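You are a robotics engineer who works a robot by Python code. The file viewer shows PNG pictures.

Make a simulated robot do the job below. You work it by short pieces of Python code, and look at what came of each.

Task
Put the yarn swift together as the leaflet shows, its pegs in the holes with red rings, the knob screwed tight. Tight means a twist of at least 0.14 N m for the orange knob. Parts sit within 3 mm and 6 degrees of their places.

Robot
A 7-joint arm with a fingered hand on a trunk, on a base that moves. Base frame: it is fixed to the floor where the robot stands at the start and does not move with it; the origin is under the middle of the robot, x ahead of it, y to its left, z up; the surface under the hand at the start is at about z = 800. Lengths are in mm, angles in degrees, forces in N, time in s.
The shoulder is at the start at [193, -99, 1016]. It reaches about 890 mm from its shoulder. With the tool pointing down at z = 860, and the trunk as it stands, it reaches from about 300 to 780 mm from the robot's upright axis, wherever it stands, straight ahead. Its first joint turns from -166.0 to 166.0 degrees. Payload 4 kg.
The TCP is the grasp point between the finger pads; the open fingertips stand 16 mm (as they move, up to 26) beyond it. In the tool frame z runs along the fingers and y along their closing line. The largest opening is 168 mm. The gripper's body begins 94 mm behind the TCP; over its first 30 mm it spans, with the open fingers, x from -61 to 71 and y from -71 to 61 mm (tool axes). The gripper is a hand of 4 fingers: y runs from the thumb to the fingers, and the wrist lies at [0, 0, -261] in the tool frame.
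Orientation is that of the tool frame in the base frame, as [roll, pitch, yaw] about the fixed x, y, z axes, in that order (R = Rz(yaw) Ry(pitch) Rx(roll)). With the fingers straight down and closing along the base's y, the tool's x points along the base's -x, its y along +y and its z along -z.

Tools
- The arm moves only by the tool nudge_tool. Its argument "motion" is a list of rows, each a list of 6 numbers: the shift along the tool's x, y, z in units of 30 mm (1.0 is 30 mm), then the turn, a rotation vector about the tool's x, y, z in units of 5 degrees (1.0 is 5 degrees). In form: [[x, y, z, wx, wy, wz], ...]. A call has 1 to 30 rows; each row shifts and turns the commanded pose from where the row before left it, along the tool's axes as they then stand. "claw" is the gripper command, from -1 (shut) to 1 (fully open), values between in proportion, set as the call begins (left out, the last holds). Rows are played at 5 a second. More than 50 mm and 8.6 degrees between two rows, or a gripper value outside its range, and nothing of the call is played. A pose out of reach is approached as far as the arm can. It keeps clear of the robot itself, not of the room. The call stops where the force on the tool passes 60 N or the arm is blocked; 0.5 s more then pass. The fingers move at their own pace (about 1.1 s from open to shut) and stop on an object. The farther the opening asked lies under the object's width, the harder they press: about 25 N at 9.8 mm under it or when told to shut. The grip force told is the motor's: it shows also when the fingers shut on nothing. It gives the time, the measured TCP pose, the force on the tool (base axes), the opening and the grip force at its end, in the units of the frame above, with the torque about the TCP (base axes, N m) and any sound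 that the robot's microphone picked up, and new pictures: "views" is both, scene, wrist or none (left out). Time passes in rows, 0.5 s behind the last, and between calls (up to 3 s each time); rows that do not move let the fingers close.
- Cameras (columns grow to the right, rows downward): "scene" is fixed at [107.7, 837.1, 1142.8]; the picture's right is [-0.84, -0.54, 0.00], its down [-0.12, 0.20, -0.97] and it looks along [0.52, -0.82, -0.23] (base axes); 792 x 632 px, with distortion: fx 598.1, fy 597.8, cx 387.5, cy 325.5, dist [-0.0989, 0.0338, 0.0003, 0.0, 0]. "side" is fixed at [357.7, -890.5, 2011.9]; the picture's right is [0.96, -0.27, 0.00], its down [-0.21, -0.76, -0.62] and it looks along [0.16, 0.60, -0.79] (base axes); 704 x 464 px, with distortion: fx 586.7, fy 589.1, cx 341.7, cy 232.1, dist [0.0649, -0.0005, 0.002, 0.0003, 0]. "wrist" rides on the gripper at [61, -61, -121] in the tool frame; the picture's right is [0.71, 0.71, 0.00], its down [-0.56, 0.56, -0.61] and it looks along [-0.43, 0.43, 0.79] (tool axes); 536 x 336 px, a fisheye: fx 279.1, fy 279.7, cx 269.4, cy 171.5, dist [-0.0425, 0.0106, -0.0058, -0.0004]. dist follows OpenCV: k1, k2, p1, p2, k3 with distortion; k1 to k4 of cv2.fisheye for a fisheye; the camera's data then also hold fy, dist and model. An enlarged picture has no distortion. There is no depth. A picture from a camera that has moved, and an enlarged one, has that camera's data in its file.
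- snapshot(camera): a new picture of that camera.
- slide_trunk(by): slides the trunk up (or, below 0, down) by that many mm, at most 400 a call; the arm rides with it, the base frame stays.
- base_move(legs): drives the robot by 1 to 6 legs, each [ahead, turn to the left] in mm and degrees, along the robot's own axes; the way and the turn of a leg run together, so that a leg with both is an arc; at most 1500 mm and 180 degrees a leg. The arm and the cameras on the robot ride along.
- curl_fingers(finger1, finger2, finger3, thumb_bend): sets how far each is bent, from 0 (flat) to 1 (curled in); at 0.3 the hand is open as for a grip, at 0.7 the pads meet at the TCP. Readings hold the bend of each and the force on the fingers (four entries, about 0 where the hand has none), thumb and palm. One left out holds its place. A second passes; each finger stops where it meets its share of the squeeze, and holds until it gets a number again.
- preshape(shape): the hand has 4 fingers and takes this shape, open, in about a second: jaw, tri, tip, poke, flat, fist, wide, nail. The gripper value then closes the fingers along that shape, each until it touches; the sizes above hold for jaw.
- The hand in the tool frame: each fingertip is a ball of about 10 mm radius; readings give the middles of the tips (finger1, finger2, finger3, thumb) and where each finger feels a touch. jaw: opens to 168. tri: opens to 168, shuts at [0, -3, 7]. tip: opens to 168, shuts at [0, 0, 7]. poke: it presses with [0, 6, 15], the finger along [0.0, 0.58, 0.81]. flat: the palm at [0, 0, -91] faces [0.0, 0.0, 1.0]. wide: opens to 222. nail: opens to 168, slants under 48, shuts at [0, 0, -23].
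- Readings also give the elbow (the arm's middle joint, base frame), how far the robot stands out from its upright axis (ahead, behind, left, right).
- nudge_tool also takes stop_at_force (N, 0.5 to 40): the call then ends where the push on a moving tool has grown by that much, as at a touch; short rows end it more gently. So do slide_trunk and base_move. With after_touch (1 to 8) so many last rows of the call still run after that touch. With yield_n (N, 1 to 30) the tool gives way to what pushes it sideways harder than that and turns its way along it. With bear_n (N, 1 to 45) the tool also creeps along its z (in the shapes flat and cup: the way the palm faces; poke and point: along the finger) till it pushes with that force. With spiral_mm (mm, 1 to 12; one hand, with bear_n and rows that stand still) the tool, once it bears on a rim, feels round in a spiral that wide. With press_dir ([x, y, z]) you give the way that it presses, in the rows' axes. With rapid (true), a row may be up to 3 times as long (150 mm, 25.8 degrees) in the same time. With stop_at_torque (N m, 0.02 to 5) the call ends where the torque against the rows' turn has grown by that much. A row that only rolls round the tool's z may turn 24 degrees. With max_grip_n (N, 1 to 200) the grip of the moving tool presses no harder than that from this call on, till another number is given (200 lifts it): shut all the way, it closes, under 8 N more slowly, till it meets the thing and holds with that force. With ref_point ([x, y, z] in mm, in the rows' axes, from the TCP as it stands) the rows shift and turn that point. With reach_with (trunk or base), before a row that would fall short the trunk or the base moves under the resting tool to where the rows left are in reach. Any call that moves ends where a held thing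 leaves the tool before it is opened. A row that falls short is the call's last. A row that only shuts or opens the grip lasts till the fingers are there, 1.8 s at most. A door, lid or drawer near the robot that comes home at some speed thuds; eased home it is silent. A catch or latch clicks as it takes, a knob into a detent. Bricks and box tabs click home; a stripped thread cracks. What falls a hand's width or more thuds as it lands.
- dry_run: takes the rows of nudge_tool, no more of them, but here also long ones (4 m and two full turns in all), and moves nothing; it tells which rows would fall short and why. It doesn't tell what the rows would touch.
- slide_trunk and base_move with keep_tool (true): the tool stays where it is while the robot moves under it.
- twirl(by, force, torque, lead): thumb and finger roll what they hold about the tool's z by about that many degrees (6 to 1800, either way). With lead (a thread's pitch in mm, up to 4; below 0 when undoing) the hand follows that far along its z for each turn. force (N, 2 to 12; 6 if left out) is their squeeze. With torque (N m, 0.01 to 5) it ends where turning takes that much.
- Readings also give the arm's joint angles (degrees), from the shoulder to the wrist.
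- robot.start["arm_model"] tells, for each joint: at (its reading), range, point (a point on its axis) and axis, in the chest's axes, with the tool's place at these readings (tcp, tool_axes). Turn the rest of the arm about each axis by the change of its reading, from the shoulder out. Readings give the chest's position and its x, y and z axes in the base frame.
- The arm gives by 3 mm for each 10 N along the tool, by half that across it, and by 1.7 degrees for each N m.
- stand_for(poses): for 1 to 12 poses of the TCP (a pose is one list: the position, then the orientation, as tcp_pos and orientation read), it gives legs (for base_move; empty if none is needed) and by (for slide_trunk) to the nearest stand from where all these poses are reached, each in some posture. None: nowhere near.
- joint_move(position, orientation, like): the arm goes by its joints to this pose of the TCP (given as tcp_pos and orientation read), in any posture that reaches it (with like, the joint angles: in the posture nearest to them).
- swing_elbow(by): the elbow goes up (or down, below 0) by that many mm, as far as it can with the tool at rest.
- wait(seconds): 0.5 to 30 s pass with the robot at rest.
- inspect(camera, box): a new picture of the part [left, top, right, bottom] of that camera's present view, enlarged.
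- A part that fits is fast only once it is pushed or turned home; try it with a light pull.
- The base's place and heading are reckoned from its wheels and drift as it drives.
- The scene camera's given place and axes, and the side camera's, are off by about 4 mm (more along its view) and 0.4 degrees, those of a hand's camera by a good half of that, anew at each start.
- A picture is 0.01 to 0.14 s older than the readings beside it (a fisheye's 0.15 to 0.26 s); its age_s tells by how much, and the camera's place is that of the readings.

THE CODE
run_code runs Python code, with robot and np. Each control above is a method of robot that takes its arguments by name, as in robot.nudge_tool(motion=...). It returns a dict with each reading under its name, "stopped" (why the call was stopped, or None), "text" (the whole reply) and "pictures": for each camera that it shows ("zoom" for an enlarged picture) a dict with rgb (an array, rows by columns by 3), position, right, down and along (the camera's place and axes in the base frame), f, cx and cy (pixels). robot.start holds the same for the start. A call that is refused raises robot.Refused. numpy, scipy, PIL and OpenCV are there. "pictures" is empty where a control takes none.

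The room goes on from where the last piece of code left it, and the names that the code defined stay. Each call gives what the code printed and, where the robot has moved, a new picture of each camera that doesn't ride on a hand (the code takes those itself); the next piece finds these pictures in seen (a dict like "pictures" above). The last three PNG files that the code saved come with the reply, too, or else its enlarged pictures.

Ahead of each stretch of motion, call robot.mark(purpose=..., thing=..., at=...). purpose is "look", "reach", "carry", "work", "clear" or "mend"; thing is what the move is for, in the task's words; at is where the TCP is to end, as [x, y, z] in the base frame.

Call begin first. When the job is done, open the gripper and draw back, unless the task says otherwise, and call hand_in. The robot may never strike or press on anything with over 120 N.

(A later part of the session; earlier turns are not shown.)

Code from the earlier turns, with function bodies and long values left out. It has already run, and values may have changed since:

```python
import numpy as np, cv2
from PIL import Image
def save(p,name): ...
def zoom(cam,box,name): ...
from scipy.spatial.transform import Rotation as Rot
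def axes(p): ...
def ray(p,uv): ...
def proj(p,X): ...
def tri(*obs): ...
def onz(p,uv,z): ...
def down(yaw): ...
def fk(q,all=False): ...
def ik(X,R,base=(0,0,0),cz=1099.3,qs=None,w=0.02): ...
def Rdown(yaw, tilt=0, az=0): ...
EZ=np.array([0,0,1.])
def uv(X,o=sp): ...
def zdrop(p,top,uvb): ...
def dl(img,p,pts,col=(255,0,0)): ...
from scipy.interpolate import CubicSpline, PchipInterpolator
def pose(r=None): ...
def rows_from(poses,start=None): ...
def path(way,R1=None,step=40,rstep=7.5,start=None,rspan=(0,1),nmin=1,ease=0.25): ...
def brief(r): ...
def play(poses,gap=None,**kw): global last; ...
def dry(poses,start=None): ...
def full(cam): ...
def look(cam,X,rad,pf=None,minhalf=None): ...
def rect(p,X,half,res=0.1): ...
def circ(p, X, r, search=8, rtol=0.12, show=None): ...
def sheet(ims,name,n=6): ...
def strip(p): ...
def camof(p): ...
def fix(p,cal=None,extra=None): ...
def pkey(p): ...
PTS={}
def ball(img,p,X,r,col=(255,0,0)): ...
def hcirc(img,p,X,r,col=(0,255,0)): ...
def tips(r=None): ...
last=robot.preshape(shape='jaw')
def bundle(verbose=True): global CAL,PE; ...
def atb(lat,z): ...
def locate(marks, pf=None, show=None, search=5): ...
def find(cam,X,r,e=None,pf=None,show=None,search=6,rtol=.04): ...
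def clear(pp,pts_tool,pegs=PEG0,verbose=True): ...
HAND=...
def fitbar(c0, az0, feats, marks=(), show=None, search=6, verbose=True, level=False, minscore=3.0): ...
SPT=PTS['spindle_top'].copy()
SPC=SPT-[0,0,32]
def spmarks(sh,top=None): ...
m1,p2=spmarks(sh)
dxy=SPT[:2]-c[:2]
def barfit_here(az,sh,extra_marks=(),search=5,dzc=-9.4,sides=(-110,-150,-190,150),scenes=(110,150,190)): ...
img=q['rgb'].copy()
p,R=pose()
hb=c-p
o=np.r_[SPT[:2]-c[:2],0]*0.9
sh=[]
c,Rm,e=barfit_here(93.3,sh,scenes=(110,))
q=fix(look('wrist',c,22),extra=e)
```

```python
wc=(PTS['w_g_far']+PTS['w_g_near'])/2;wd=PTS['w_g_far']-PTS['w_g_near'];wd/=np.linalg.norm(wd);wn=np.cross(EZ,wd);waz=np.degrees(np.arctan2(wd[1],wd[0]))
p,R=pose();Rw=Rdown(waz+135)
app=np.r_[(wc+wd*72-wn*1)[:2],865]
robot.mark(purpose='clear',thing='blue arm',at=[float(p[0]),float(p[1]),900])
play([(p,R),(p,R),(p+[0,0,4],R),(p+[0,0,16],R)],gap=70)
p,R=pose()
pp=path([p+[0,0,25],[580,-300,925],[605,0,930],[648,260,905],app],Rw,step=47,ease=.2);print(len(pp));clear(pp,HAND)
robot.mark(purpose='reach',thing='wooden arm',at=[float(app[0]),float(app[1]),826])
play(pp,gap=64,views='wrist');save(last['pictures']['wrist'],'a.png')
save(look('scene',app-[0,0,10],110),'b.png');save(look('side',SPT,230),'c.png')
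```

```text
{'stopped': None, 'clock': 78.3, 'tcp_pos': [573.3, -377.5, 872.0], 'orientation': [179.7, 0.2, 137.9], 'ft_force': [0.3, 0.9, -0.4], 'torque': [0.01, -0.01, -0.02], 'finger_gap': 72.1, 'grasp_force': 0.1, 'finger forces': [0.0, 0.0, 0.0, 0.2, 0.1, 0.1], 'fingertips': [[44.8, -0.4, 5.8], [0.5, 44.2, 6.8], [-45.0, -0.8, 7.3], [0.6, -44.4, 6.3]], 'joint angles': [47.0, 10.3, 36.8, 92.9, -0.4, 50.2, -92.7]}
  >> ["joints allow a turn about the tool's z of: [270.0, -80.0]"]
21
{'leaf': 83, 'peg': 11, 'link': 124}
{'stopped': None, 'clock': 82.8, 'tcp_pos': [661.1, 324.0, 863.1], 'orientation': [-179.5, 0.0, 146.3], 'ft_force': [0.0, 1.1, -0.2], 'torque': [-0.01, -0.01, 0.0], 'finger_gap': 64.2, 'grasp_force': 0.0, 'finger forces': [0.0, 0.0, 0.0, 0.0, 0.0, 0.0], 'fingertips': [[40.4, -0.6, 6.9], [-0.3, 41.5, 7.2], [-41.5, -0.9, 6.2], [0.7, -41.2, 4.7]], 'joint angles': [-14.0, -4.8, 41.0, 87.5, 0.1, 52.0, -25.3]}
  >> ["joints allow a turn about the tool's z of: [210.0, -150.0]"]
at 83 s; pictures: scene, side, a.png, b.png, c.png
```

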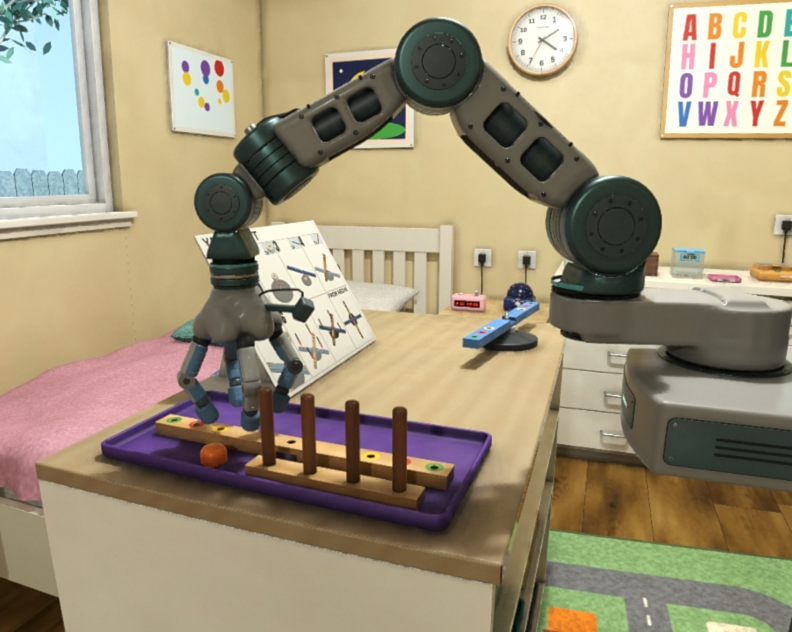

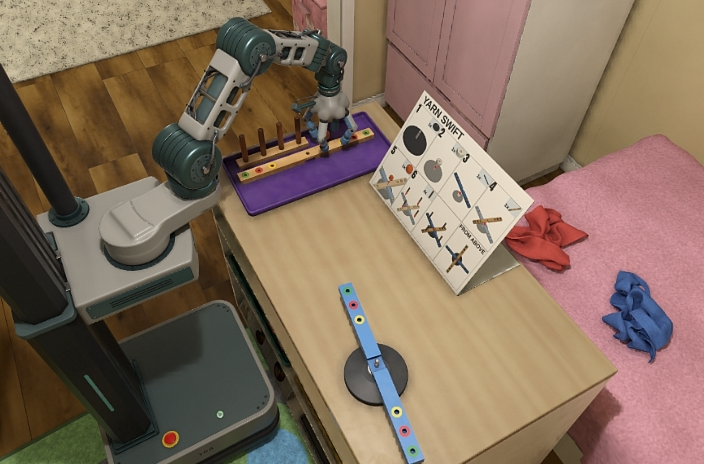

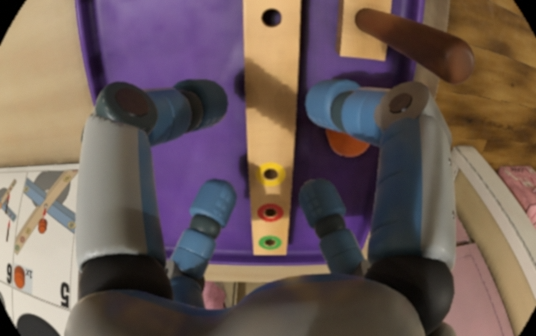

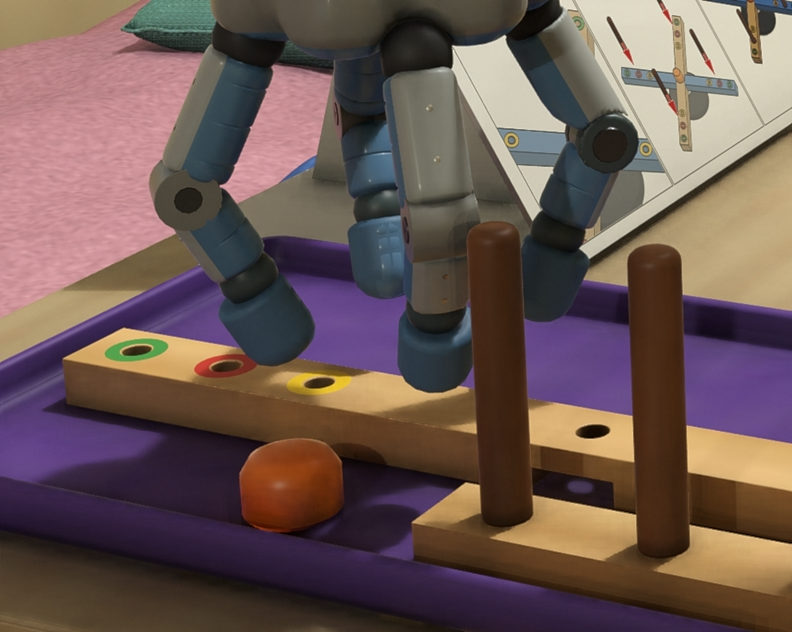

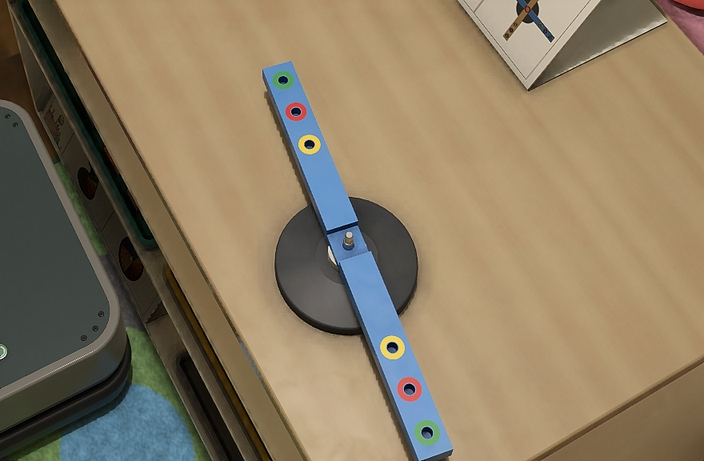

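```python
sh=[]
BLc,BLR,_=fitbar(np.r_[SPT[:2],859.7],93.3,[('side',s,0,10.85) for s in (-190,-150,-110,110,150,190)]+[('scene',s,0,10.85) for s in (110,150,190,-150)],show=sh,search=8)
pf=full('wrist')
e=locate([(PTS[k],10.85) for k in ('w_r_far','w_y_far','w_g_far')]+[(PTS['w_c'],5.6)],pf,sh)
sheet(sh,'a.png',7)
p,R=pose();t=p+e[:3];print('true',t,'along',(t-wc)@wd,'lat',(t-wc)@wn)
g=np.r_[(wc+wd*72)[:2],826.3]-e[:3]
robot.mark(purpose='reach',thing='wooden arm',at=[float(x) for x in g])
play(path([g+[0,0,16]],Rw,step=15))
p,R=pose()
play([(p+[0,0,-d],R) for d in (4,8,12,14.5,16)],stop_at_force=5)
e=locate([(PTS[k],10.85) for k in ('w_r_far','w_y_far','w_g_far')]+[(PTS['w_c'],5.6)],None,sh)
p,R=pose();t=p+e[:3];print('true',t,'along',(t-wc)@wd,'lat',(t-wc)@wn)
save(look('scene',t+[0,0,10],90),'b.png');save(full('wrist'),'c.png')
```

```text
bar [578.95, -377.62, 859.44] az,pitch,roll [93.23, 0.12, 0.0] e [0.0, 0.0, 0.0, 0.0, 0.0, 0.0] n 10
locate 4 [-0.65, -0.97, 0.94, -0.02, 0.03, -0.04] 1.1
true [660.5 323.  864. ] along 70.12079958912389 lat -2.022576339618091
{'stopped': None, 'clock': 83.5, 'tcp_pos': [663.8, 325.0, 840.6], 'orientation': [179.9, 0.1, 146.3], 'ft_force': [0.3, -1.1, 0.3], 'torque': [0.05, 0.02, 0.03], 'finger_gap': 64.2, 'grasp_force': 0.0, 'finger forces': [0.1, 0.0, 0.0, 0.0, 0.0, 0.0], 'fingertips': [[40.4, -0.6, 6.9], [-0.3, 41.5, 7.2], [-41.5, -0.9, 6.2], [0.7, -41.2, 4.7]], 'joint angles': [-14.1, -4.9, 44.0, 87.4, 0.0, 48.5, -25.1]}
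  >> ["joints allow a turn about the tool's z of: [210.0, -150.0]"]
{'stopped': None, 'clock': 84.7, 'tcp_pos': [663.2, 327.7, 826.7], 'orientation': [179.9, 0.1, 146.3], 'ft_force': [-0.3, 0.2, 0.0], 'torque': [0.03, 0.02, -0.01], 'finger_gap': 64.2, 'grasp_force': 0.0, 'finger forces': [0.1, 0.1, 0.1, 0.0, 0.0, 0.0], 'fingertips': [[40.4, -0.6, 6.9], [-0.3, 41.5, 7.2], [-41.5, -0.9, 6.2], [0.7, -41.2, 4.7]], 'joint angles': [-14.2, -4.9, 45.8, 87.4, 0.0, 46.7, -24.9]}
  >> ["joints allow a turn about the tool's z of: [210.0, -150.0]"]
locate 4 [-0.06, -0.41, 0.04, -0.01, 0.02, 0.02] 0.2
true [663.1 327.3 826.7] along 73.59047783075899 lat 1.6239649074623848
at 85 s; pictures: scene, side, a.png, b.png, c.png
```

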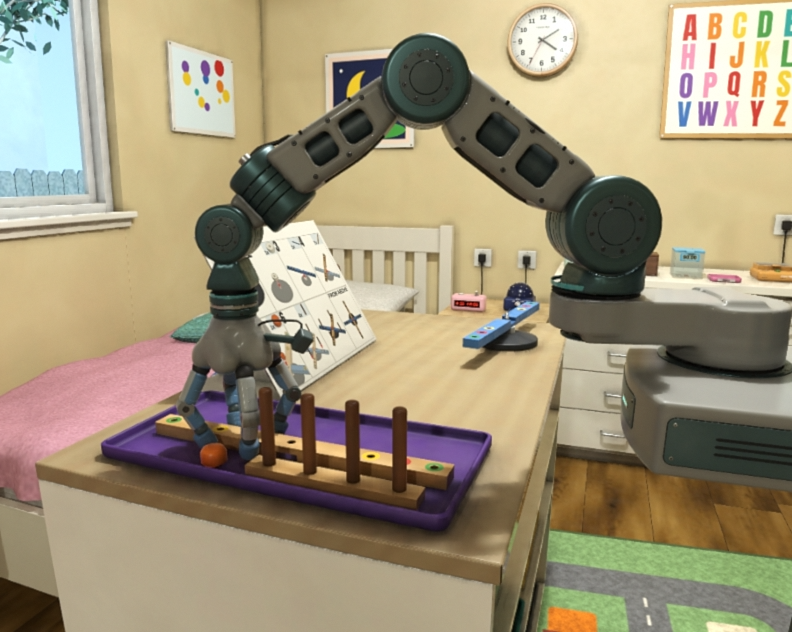

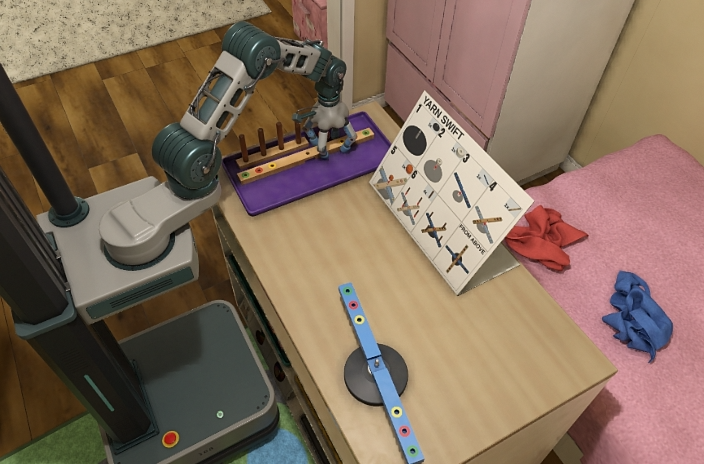

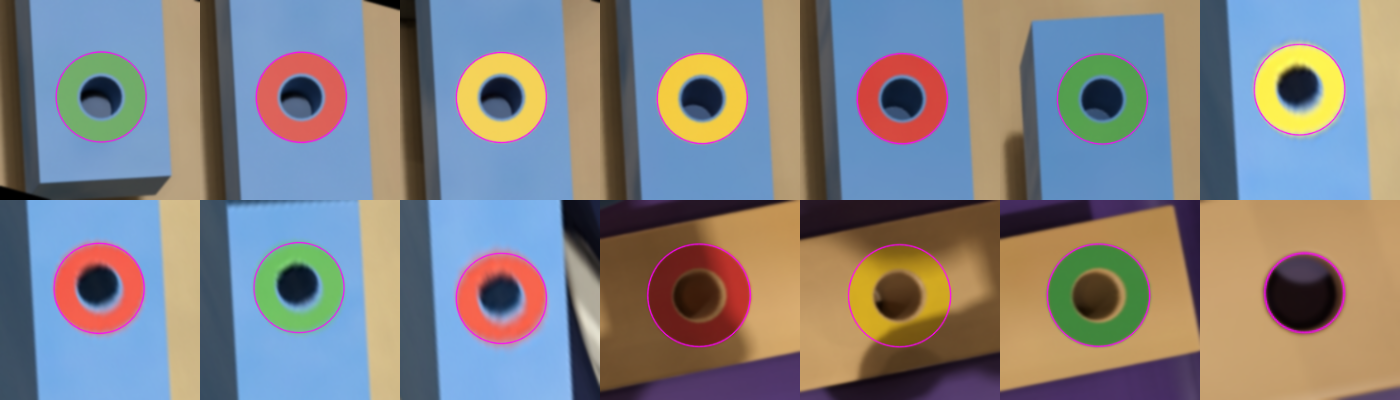

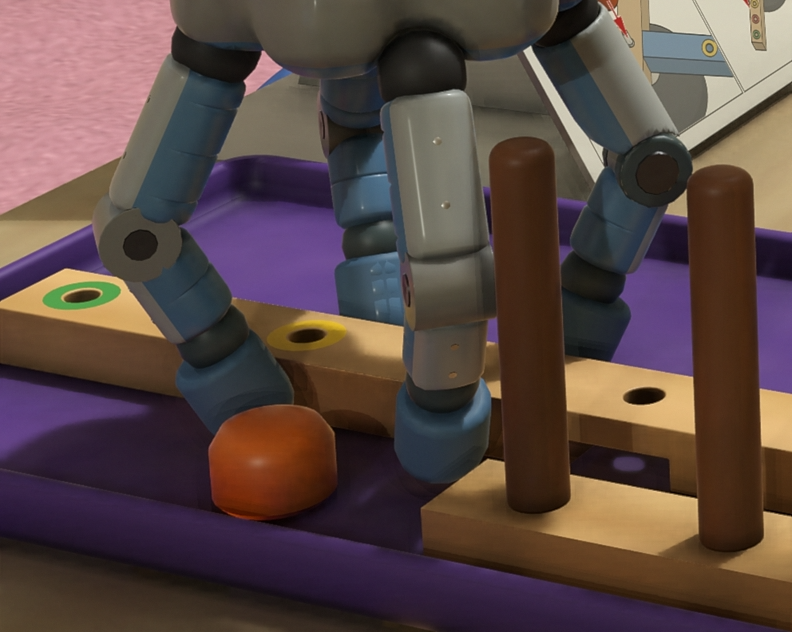

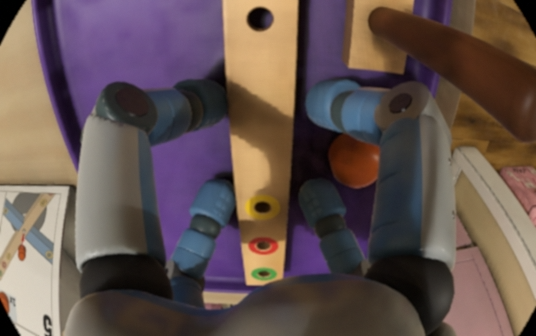

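```python
p,R=pose()
play([(p-wn*1.5+[0,0,-1],R)]*3,gap=0,max_grip_n=22)
p,R=pose()
ftip=np.array(last['fingertips'])
robot.mark(purpose='carry',thing='wooden arm',at=[650,-374,860])
play([(p+[0,0,4],R),(p-wn*1+[0,0,14],R),(p-wn*4+[0,0,28],R)])
p,R=pose();sh=[]
c0=p-wd*73;c0[2]=p[2]-1.5
feats=[('wrist',s,0,10.85) for s in (110,150,190)]+[('wrist',0,-.4,5.6)]+[('side',s,0,10.85) for s in (-190,-150,190,150)]+[('scene',s,0,10.85) for s in (-190,-110,190)]
c,Rm,e=fitbar(c0,waz,feats,show=sh,search=9);sheet(sh,'a.png',6)
print('in tool',R.T@(c-p-e[:3]))
```

```text
{'stopped': None, 'clock': 85.8, 'tcp_pos': [663.2, 325.3, 823.5], 'orientation': [179.9, 0.1, 146.3], 'ft_force': [-0.4, 0.8, -0.2], 'torque': [0.03, -0.02, -0.02], 'finger_gap': 49.4, 'grasp_force': 21.8, 'finger forces': [6.3, 5.8, 6.3, 0.1, 5.9, 0.0], 'fingertips': [[32.1, -0.5, 7.4], [-0.2, 32.0, 5.7], [-32.6, -0.3, 6.1], [-0.4, -33.4, 6.1]], 'joint angles': [-14.0, -4.9, 45.9, 87.7, 0.0, 46.3, -25.1]}
  >> ['mean force: [-0.06, -0.49, 0.31]', 'touch: [[27.2, -5.1, 7.2], [-5.1, 28.9, 6.4], [-28.2, 5.0, 5.9], [5.6, -27.5, 6.0]]', "joints allow a turn about the tool's z of: [210.0, -150.0]"]
{'stopped': None, 'clock': 86.9, 'tcp_pos': [664.5, 321.2, 851.6], 'orientation': [179.9, -0.4, 146.3], 'ft_force': [0.0, 0.5, -1.9], 'torque': [0.0, -0.12, 0.01], 'finger_gap': 50.4, 'grasp_force': 22.1, 'finger forces': [19.8, 19.6, 19.8, 0.0, 19.7, 0.0], 'fingertips': [[30.6, 0.1, 5.2], [-0.5, 30.1, 5.9], [-31.7, 0.3, 6.3], [-0.1, -32.6, 5.1]], 'joint angles': [-13.5, -4.7, 42.3, 88.0, -0.5, 49.7, -25.4]}
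  >> ['touch: [[26.6, -3.6, 5.5], [-3.4, 26.4, 5.8], [-26.9, 4.2, 6.0], [4.1, -26.4, 4.7]]', "joints allow a turn about the tool's z of: [210.0, -150.0]"]
weak wrist 110 2.7
res side 150 [-0.92, 0.05]
bar [592.85, 307.22, 852.17] az,pitch,roll [11.58, -0.11, -0.15] e [0.45, 0.04, 0.23, 0.0, -0.01, -0.09] n 10
in tool [ 52.2 -51.7  -0.1]
at 87 s; pictures: scene, side, a.png
```

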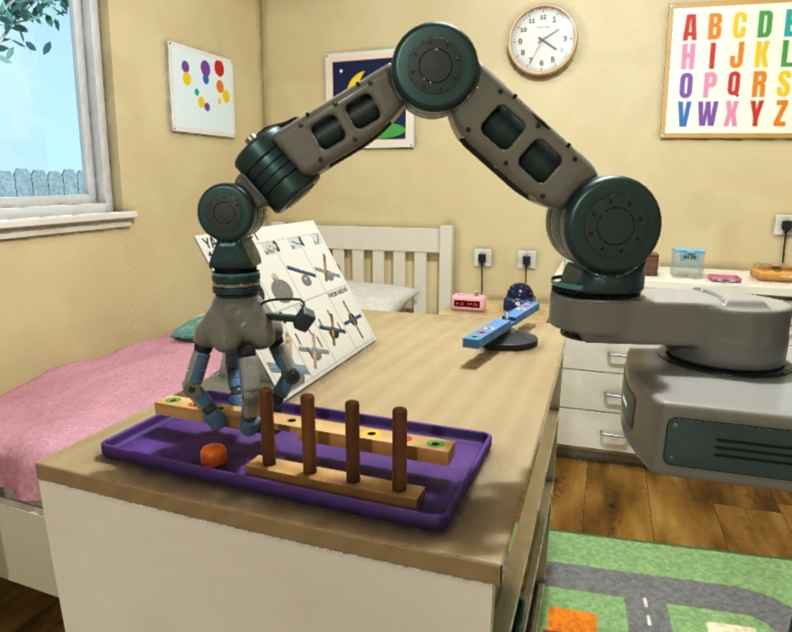

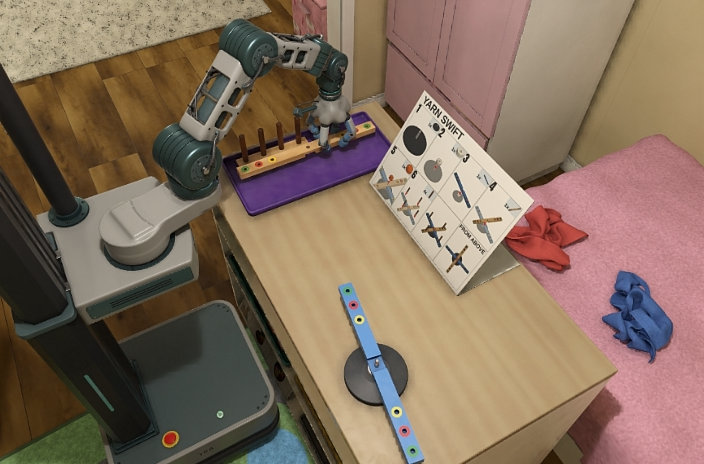

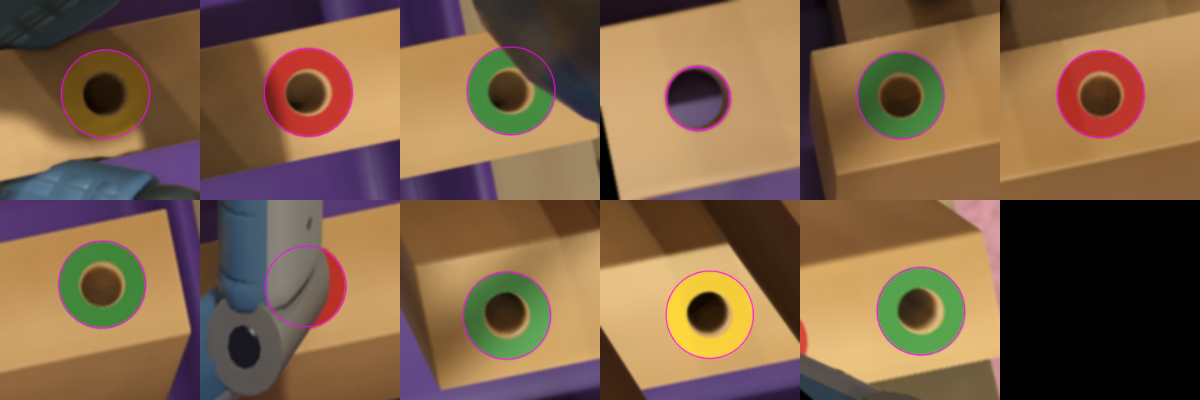

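```python
p,R=pose();HW=R.T@(c-p-e[:3]);HWR=R.T@Rm   # the arm's frame in the tool
WPTS=np.array([HW+HWR@[s,l,z] for s in np.linspace(-212,212,43) for l in (-16,16) for z in (0,-18.5)])
def wpose(cen,az,pitch=0):
    Rb_=Rot.from_euler('ZY',[az,pitch],degrees=True).as_matrix();Rt=Rb_@HWR.T;return np.array(cen)-Rt@HW,Rt
def keypath(keys,fn,step=38,rstep=6,ease=.2):
    K=np.array(keys,float);d=np.r_[0,np.cumsum(np.linalg.norm(np.diff(K[:,:3],axis=0),axis=1))];f=PchipInterpolator(d/d[-1],K)
    s=np.linspace(0,1,400);Q=[fn(k) for k in f(s)]
    cost=np.r_[0,np.cumsum([max(np.linalg.norm(Q[i+1][0]-Q[i][0])/step,np.degrees(Rot.from_matrix(Q[i][1].T@Q[i+1][1]).magnitude())/rstep)+1e-9 for i in range(len(s)-1)])]
    n=int(np.ceil(cost[-1]/(1-ease)));t=np.linspace(0,1,1001);v=np.minimum(1,np.minimum(t,1-t)/ease);cc=np.cumsum(v);cc=(cc-cc[0])/(cc[-1]-cc[0])
    return [fn(f(x)) for x in np.interp(np.interp(np.arange(1,n+1)/n,t,cc)*cost[-1],cost,s)]
c1=p+R@HW
keys=[np.r_[c1,11.58],[590,255,872,17],[580,110,890,38],[568,-60,900,34],[572,-250,904,9],np.r_[SPT[:2]-[2.5,-1],904,3.23]]
pp=keypath(keys,lambda k:wpose(k[:3],k[3]));print(len(pp));clear(pp,WPTS);clear(pp,HAND);dry(pp)
```

```text
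25
{'leaf': 14, 'peg': 41, 'link': 44}
{'leaf': 57, 'peg': 15, 'link': 173}
every row is in reach
fingertips at the last pose, as now bent (base frame): [[625.0, -353.0, 899.0], [669.0, -350.0, 899.0], [672.0, -395.0, 898.0], [627.0, -397.0, 899.0]]
at 87 s; pictures: scene, side
```

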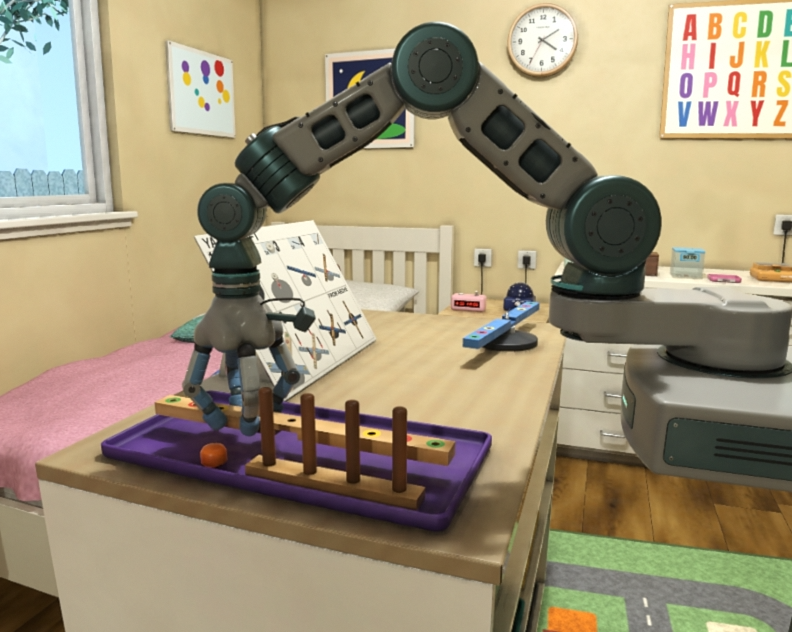

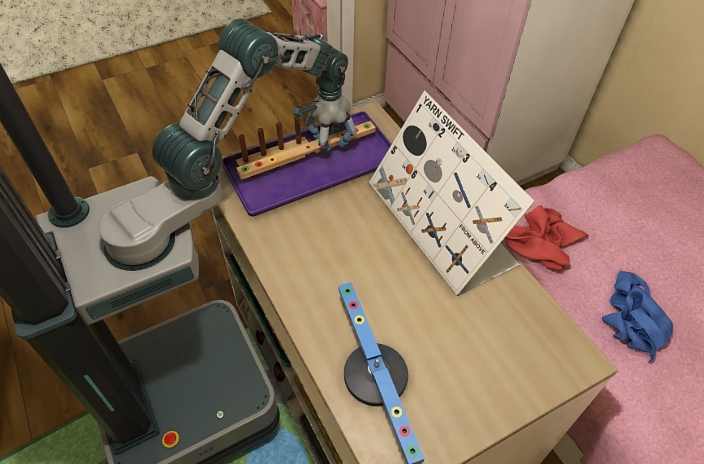

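```python
keys=[np.r_[c1,11.58],[586,255,872,19],[560,110,890,45],[548,-60,900,40],[565,-250,904,11],np.r_[SPT[:2]-[2.5,-1],904,3.23]]
pp=keypath(keys,lambda k:wpose(k[:3],k[3]));print(len(pp));o1=clear(pp,WPTS);clear(pp,HAND)
if o1['leaf']>35 and o1['link']>30 and len(pp)<=30:
    play(pp,views='wrist');save(last['pictures']['wrist'],'a.png')
    def woodfit(sh,marks=(),hole=True,search=6):
        p,R=pose();c0=p+R@HW+EOFF;az=np.degrees(np.arctan2(*(R@HWR)[[1,0],0]))
        feats=[('wrist',s,0,10.85) for s in (110,150)]+([('wrist',0,-.4,5.6),('side',0,-.4,5.6)] if hole else [])+[('side',s,0,10.85) for s in (-190,-150,-110,190)]+[('scene',s,0,10.85) for s in (-190,-150,150,190)]
        return fitbar(c0,az,feats,list(marks),sh,search=search)
    EOFF=np.array([2,-1,0.]);sh=[];c,Rm,e=woodfit(sh,search=8);sheet(sh,'c.png',6);print('offset',c-SPT)
    q=fix(look('wrist',c,40),extra=e);save(q,'b.png')
```

```text
26
{'leaf': 49, 'peg': 41, 'link': 40}
{'leaf': 73, 'peg': 14, 'link': 156}
{'stopped': None, 'clock': 92.3, 'tcp_pos': [650.7, -373.7, 905.6], 'orientation': [179.9, -0.3, 138.1], 'ft_force': [-0.9, 0.1, -1.7], 'torque': [0.01, -0.13, -0.03], 'finger_gap': 50.1, 'grasp_force': 21.9, 'finger forces': [22.8, 22.7, 22.8, 0.0, 22.7, 0.0], 'fingertips': [[30.6, 0.1, 5.2], [-0.5, 30.1, 5.9], [-31.9, -0.1, 5.5], [-0.1, -32.6, 5.1]], 'joint angles': [45.0, 6.4, 45.5, 70.1, -0.3, 64.5, -86.9]}
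  >> ['touch: [[26.4, -3.9, 6.4], [-3.5, 27.4, 4.9], [-27.5, 3.4, 5.5], [3.5, -27.3, 5.5]]', "joints allow a turn about the tool's z of: [260.0, -90.0]"]
weak wrist 110 2.5
weak scene -190 1.4
weak scene 150 1.4
weak scene 190 2.0
bar [579.27, -377.85, 906.98] az,pitch,roll [3.38, -0.22, 0.19] e [2.42, -0.92, -0.06, -0.01, -0.01, 0.04] n 8
offset [ 0.8  0.4 33.6]
at 92 s; pictures: scene, side, a.png, c.png, b.png
```

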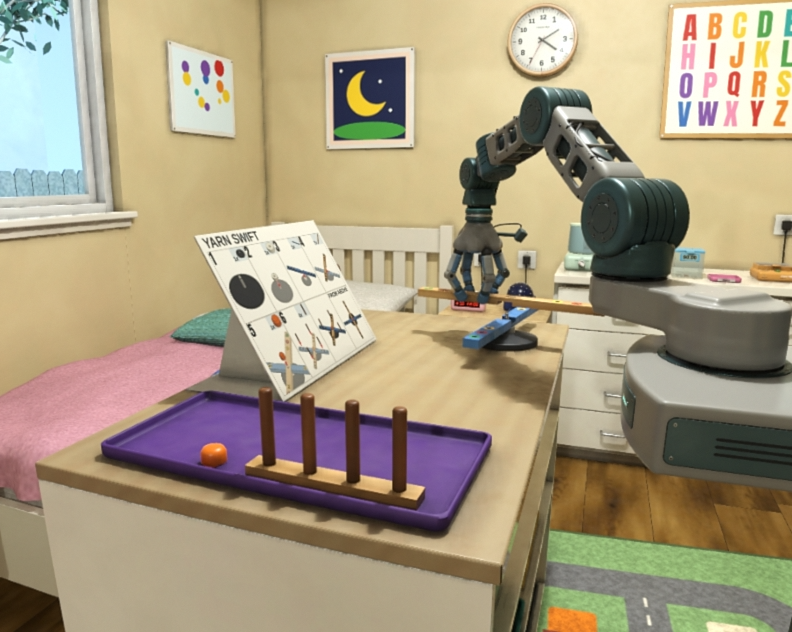

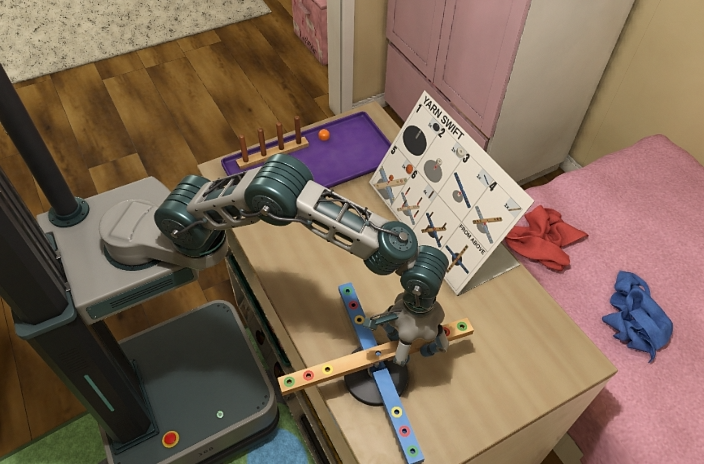

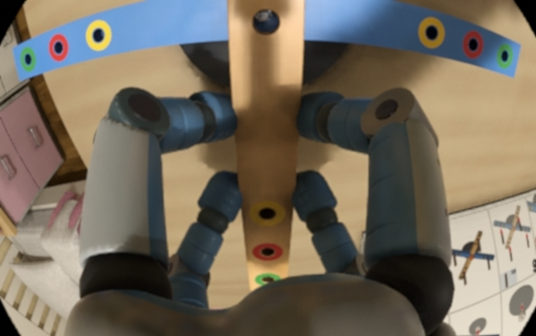

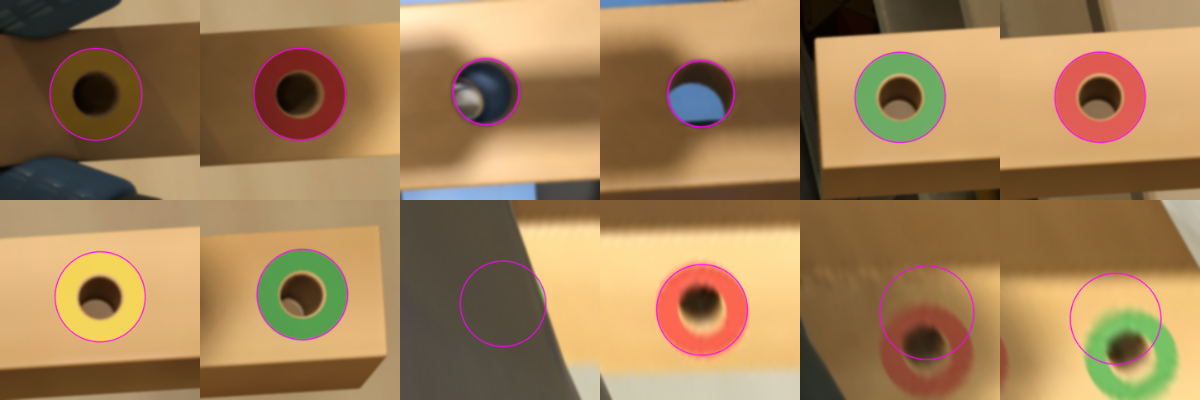

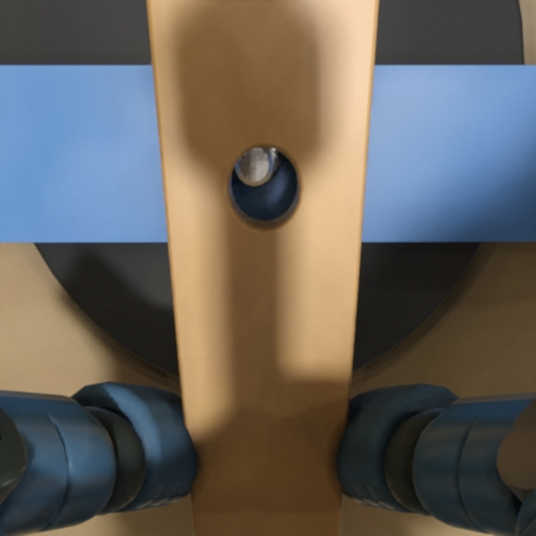

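```python
WT=np.array([578.7,-377.95]);p,R=pose();EOFF=c-(p+R@HW)
o=np.r_[WT-c[:2],0];R2=Rot.from_euler('z',-0.15,degrees=True).as_matrix()@R
play([(p+o+[0,0,-d],R2) for d in (4,9,14,19,22.5,25,26.5)],stop_at_force=5)
blue_marks=lambda: [ (X,)+ (lambda t:(strip(t[0]),t[1]))((lambda pq:(pq,circ(fix(pq),X,10.85,search=5,rtol=.04)[3]))(look('wrist',X,30))) for X in [BLc+BLR@[s,0,0] for s in (-150,-110,110,150)]]
sh=[];c,Rm,e=woodfit(sh,marks=blue_marks());print('offset',c[:2]-WT,c[2])
q=fix(look('wrist',c,22),extra=e);save(q,'b.png');save(look('side',c,45),'c.png')
```

```text
{'stopped': None, 'clock': 94.2, 'tcp_pos': [649.8, -372.9, 876.4], 'orientation': [179.6, -0.4, 138.0], 'ft_force': [-0.1, 0.5, -1.7], 'torque': [0.04, -0.11, -0.01], 'finger_gap': 49.9, 'grasp_force': 21.7, 'finger forces': [22.4, 22.8, 23.2, 0.0, 22.0, 0.0], 'fingertips': [[30.6, 0.1, 5.2], [-0.2, 31.4, 5.0], [-31.8, 0.4, 6.8], [-0.1, -32.6, 5.1]], 'joint angles': [45.0, 6.6, 48.5, 70.8, -0.8, 61.2, -86.6]}
  >> ['touch: [[26.7, -3.9, 5.5], [-4.4, 27.8, 4.8], [-26.9, 4.8, 5.7], [4.4, -26.9, 4.9]]', "joints allow a turn about the tool's z of: [260.0, -90.0]"]
weak wrist 110 2.4
weak scene 150 1.5
weak scene 190 2.0
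res side -190 [-0.43, 0.04]
res side -150 [-0.37, 0.04]
res side 190 [0.37, -0.13]
mark [-0.05, 0.02]
mark [0.05, -0.08]
mark [0.04, -0.06]
mark [-0.02, 0.05]
bar [578.98, -378.23, 879.35] az,pitch,roll [3.25, -0.47, 0.27] e [0.93, -1.37, 1.01, -0.05, 0.06, -0.12] n 9
offset [ 0.3 -0.3] 879.3481741096559
at 94 s; pictures: scene, side, b.png, c.png
```

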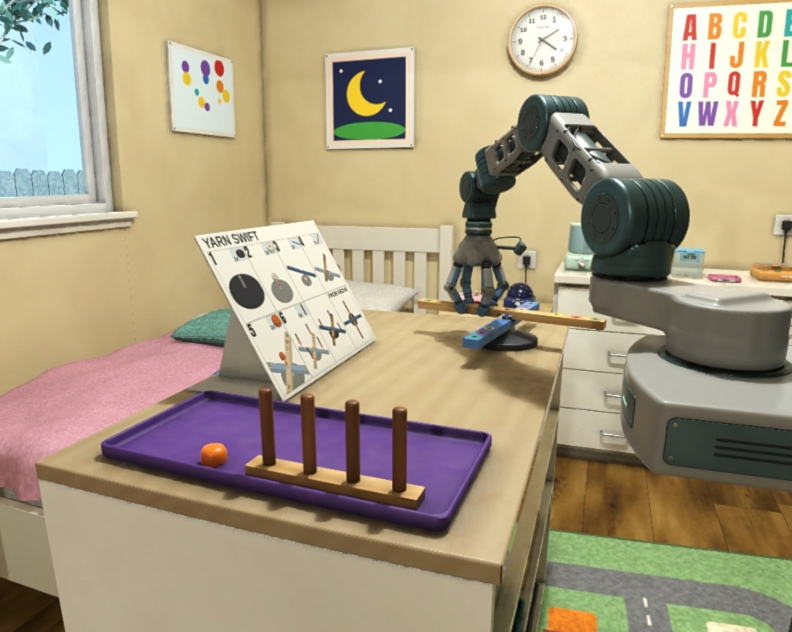

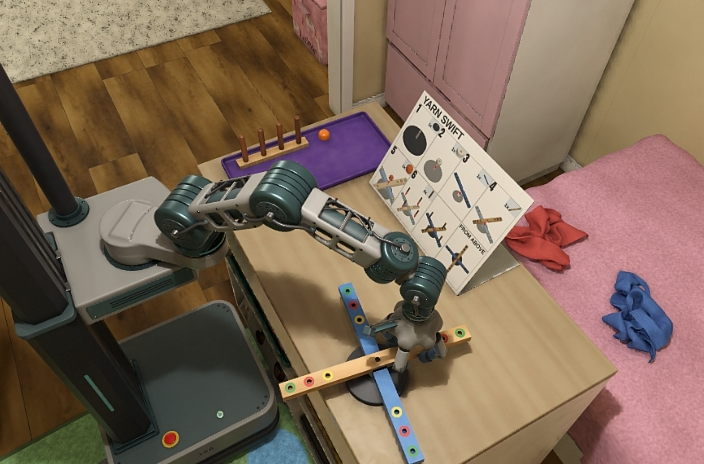

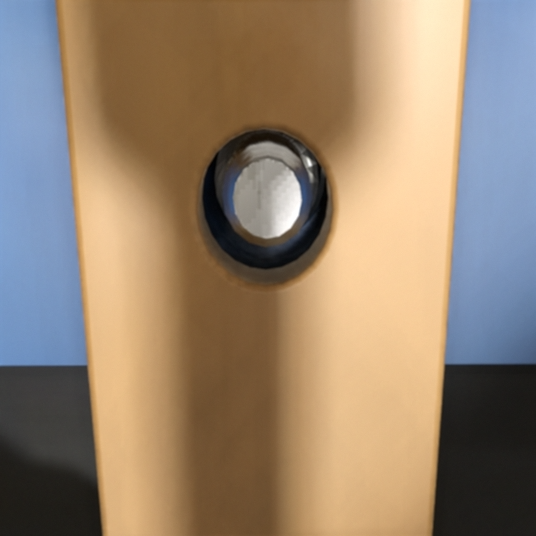

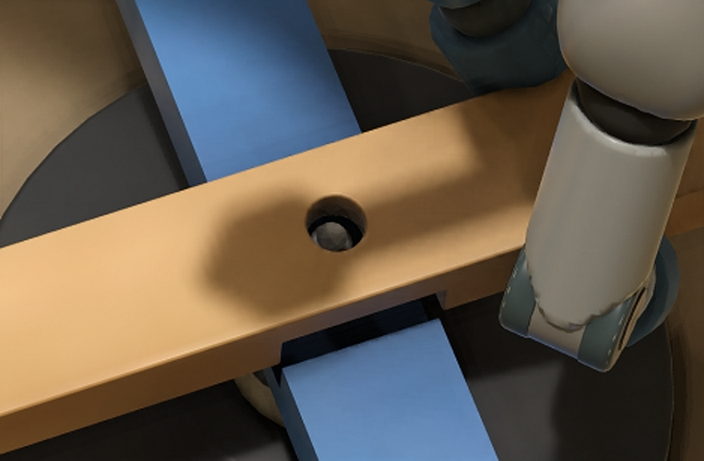

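```python
p,R=pose();EOFF=c-(p+R@HW)
o=np.r_[WT-c[:2],0]
play([(p+o+[0,0,-d],R) for d in (1.5,3.5,6,8.5,11,13.5,16,18.5,20.5,22,23)],stop_at_force=7)
sh=[];c,Rm,e=woodfit(sh,marks=blue_marks(),hole=False);print('offset',c[:2]-WT,c[2])
q=fix(look('wrist',c,30),extra=e);save(q,'b.png');save(look('side',c,45),'c.png');save(look('scene',c,60),'a.png')
```

```text
{'stopped': None, 'clock': 96.8, 'tcp_pos': [647.9, -373.7, 856.4], 'orientation': [180.0, -0.6, 138.2], 'ft_force': [1.2, -0.4, 1.6], 'torque': [-0.03, 0.04, 0.04], 'finger_gap': 49.9, 'grasp_force': 22.3, 'finger forces': [23.6, 22.7, 22.8, 0.0, 24.0, 0.1], 'fingertips': [[30.6, 0.1, 5.2], [0.4, 30.5, 6.5], [-31.8, 0.4, 6.8], [-0.1, -32.6, 5.1]], 'joint angles': [44.9, 6.5, 50.5, 71.5, -0.3, 58.7, -87.0]}
  >> ['touch: [[26.4, -3.6, 6.3], [-4.1, 26.3, 4.7], [-26.4, 4.4, 5.9], [4.3, -26.6, 5.0]]', "joints allow a turn about the tool's z of: [260.0, -90.0]"]
weak wrist 110 2.4
weak scene 150 1.8
weak scene 190 2.2
res side 190 [0.09, -0.85]
mark [-0.05, 0.05]
mark [0.07, 0.03]
mark [0.11, -0.07]
mark [-0.04, 0.02]
bar [577.98, -377.53, 859.73] az,pitch,roll [3.62, 0.46, 0.0] e [4.05, -0.24, 0.0, -0.17, 0.05, 0.18] n 7
offset [-0.7  0.4] 859.7297542200779
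at 97 s; pictures: scene, side, b.png, c.png, a.png
```

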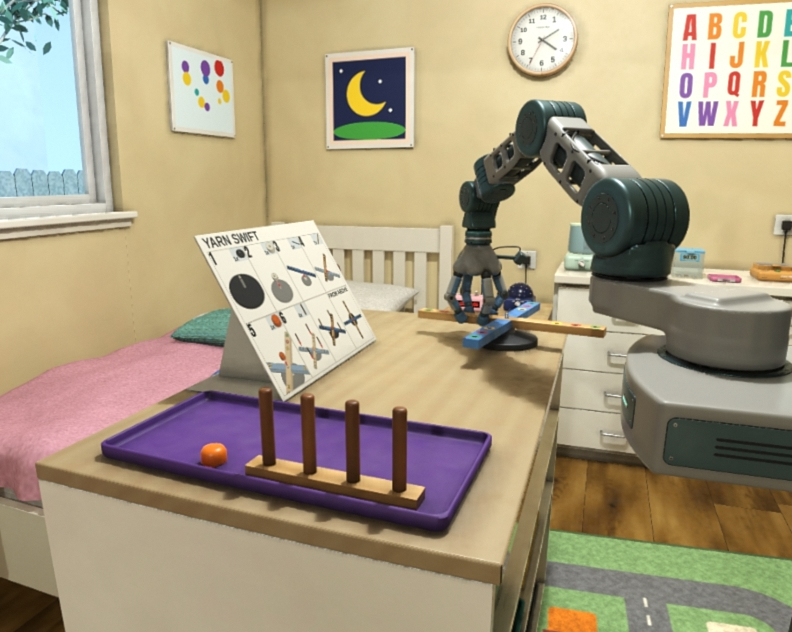

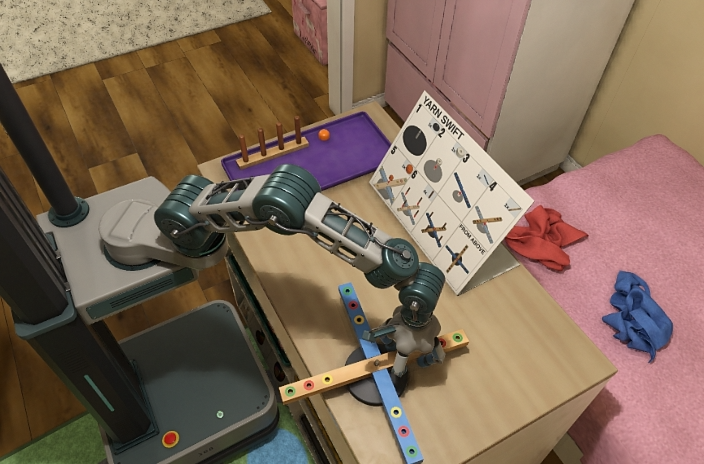

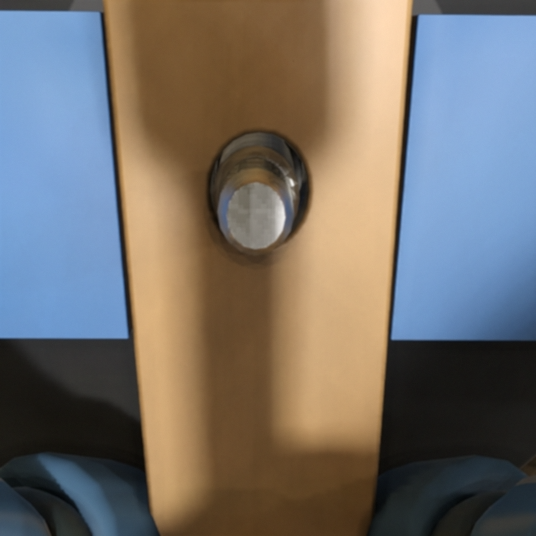

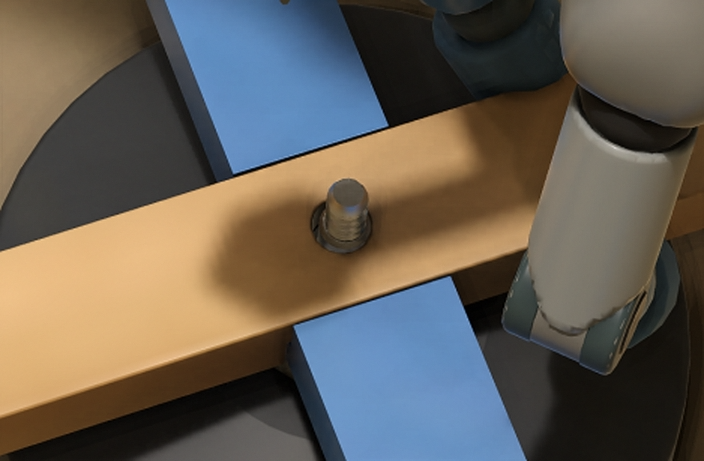

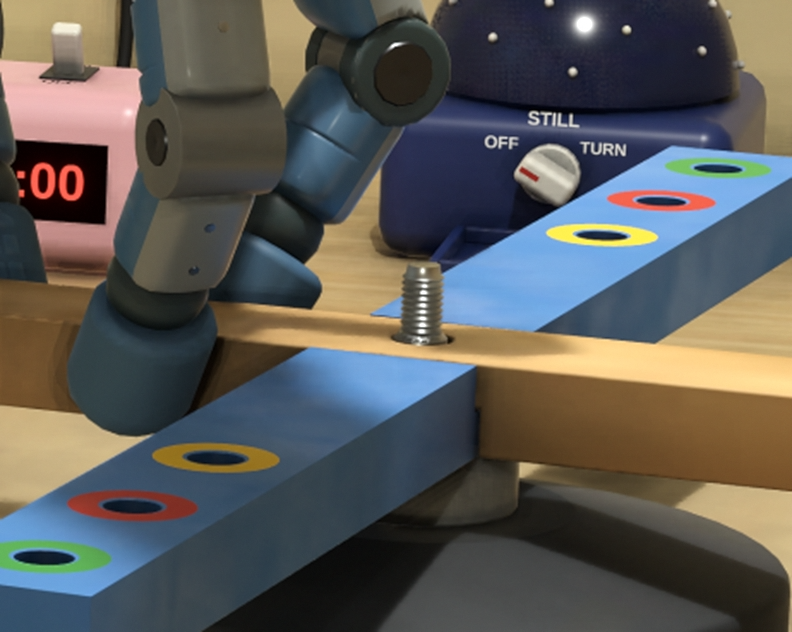

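```python
KN=np.array([658,381,806.])
def cyl(img,q,X,r,zs,col=(0,255,0)):
    for z in zs: hcirc(img,q,[X[0],X[1],z],r,col)
for cam,n in (('scene','a.png'),('side','b.png')):
    q=fix(look(cam,KN+[0,0,12],28));img=q['rgb'].copy();cyl(img,q,KN,16.3,(806,823));cyl(img,q,KN,9,(830,));Image.fromarray(img).save(n)
zoom('scene',[262,308,292,336],'c.png');
```

```text
at 97 s; pictures: a.png, b.png, c.png
```

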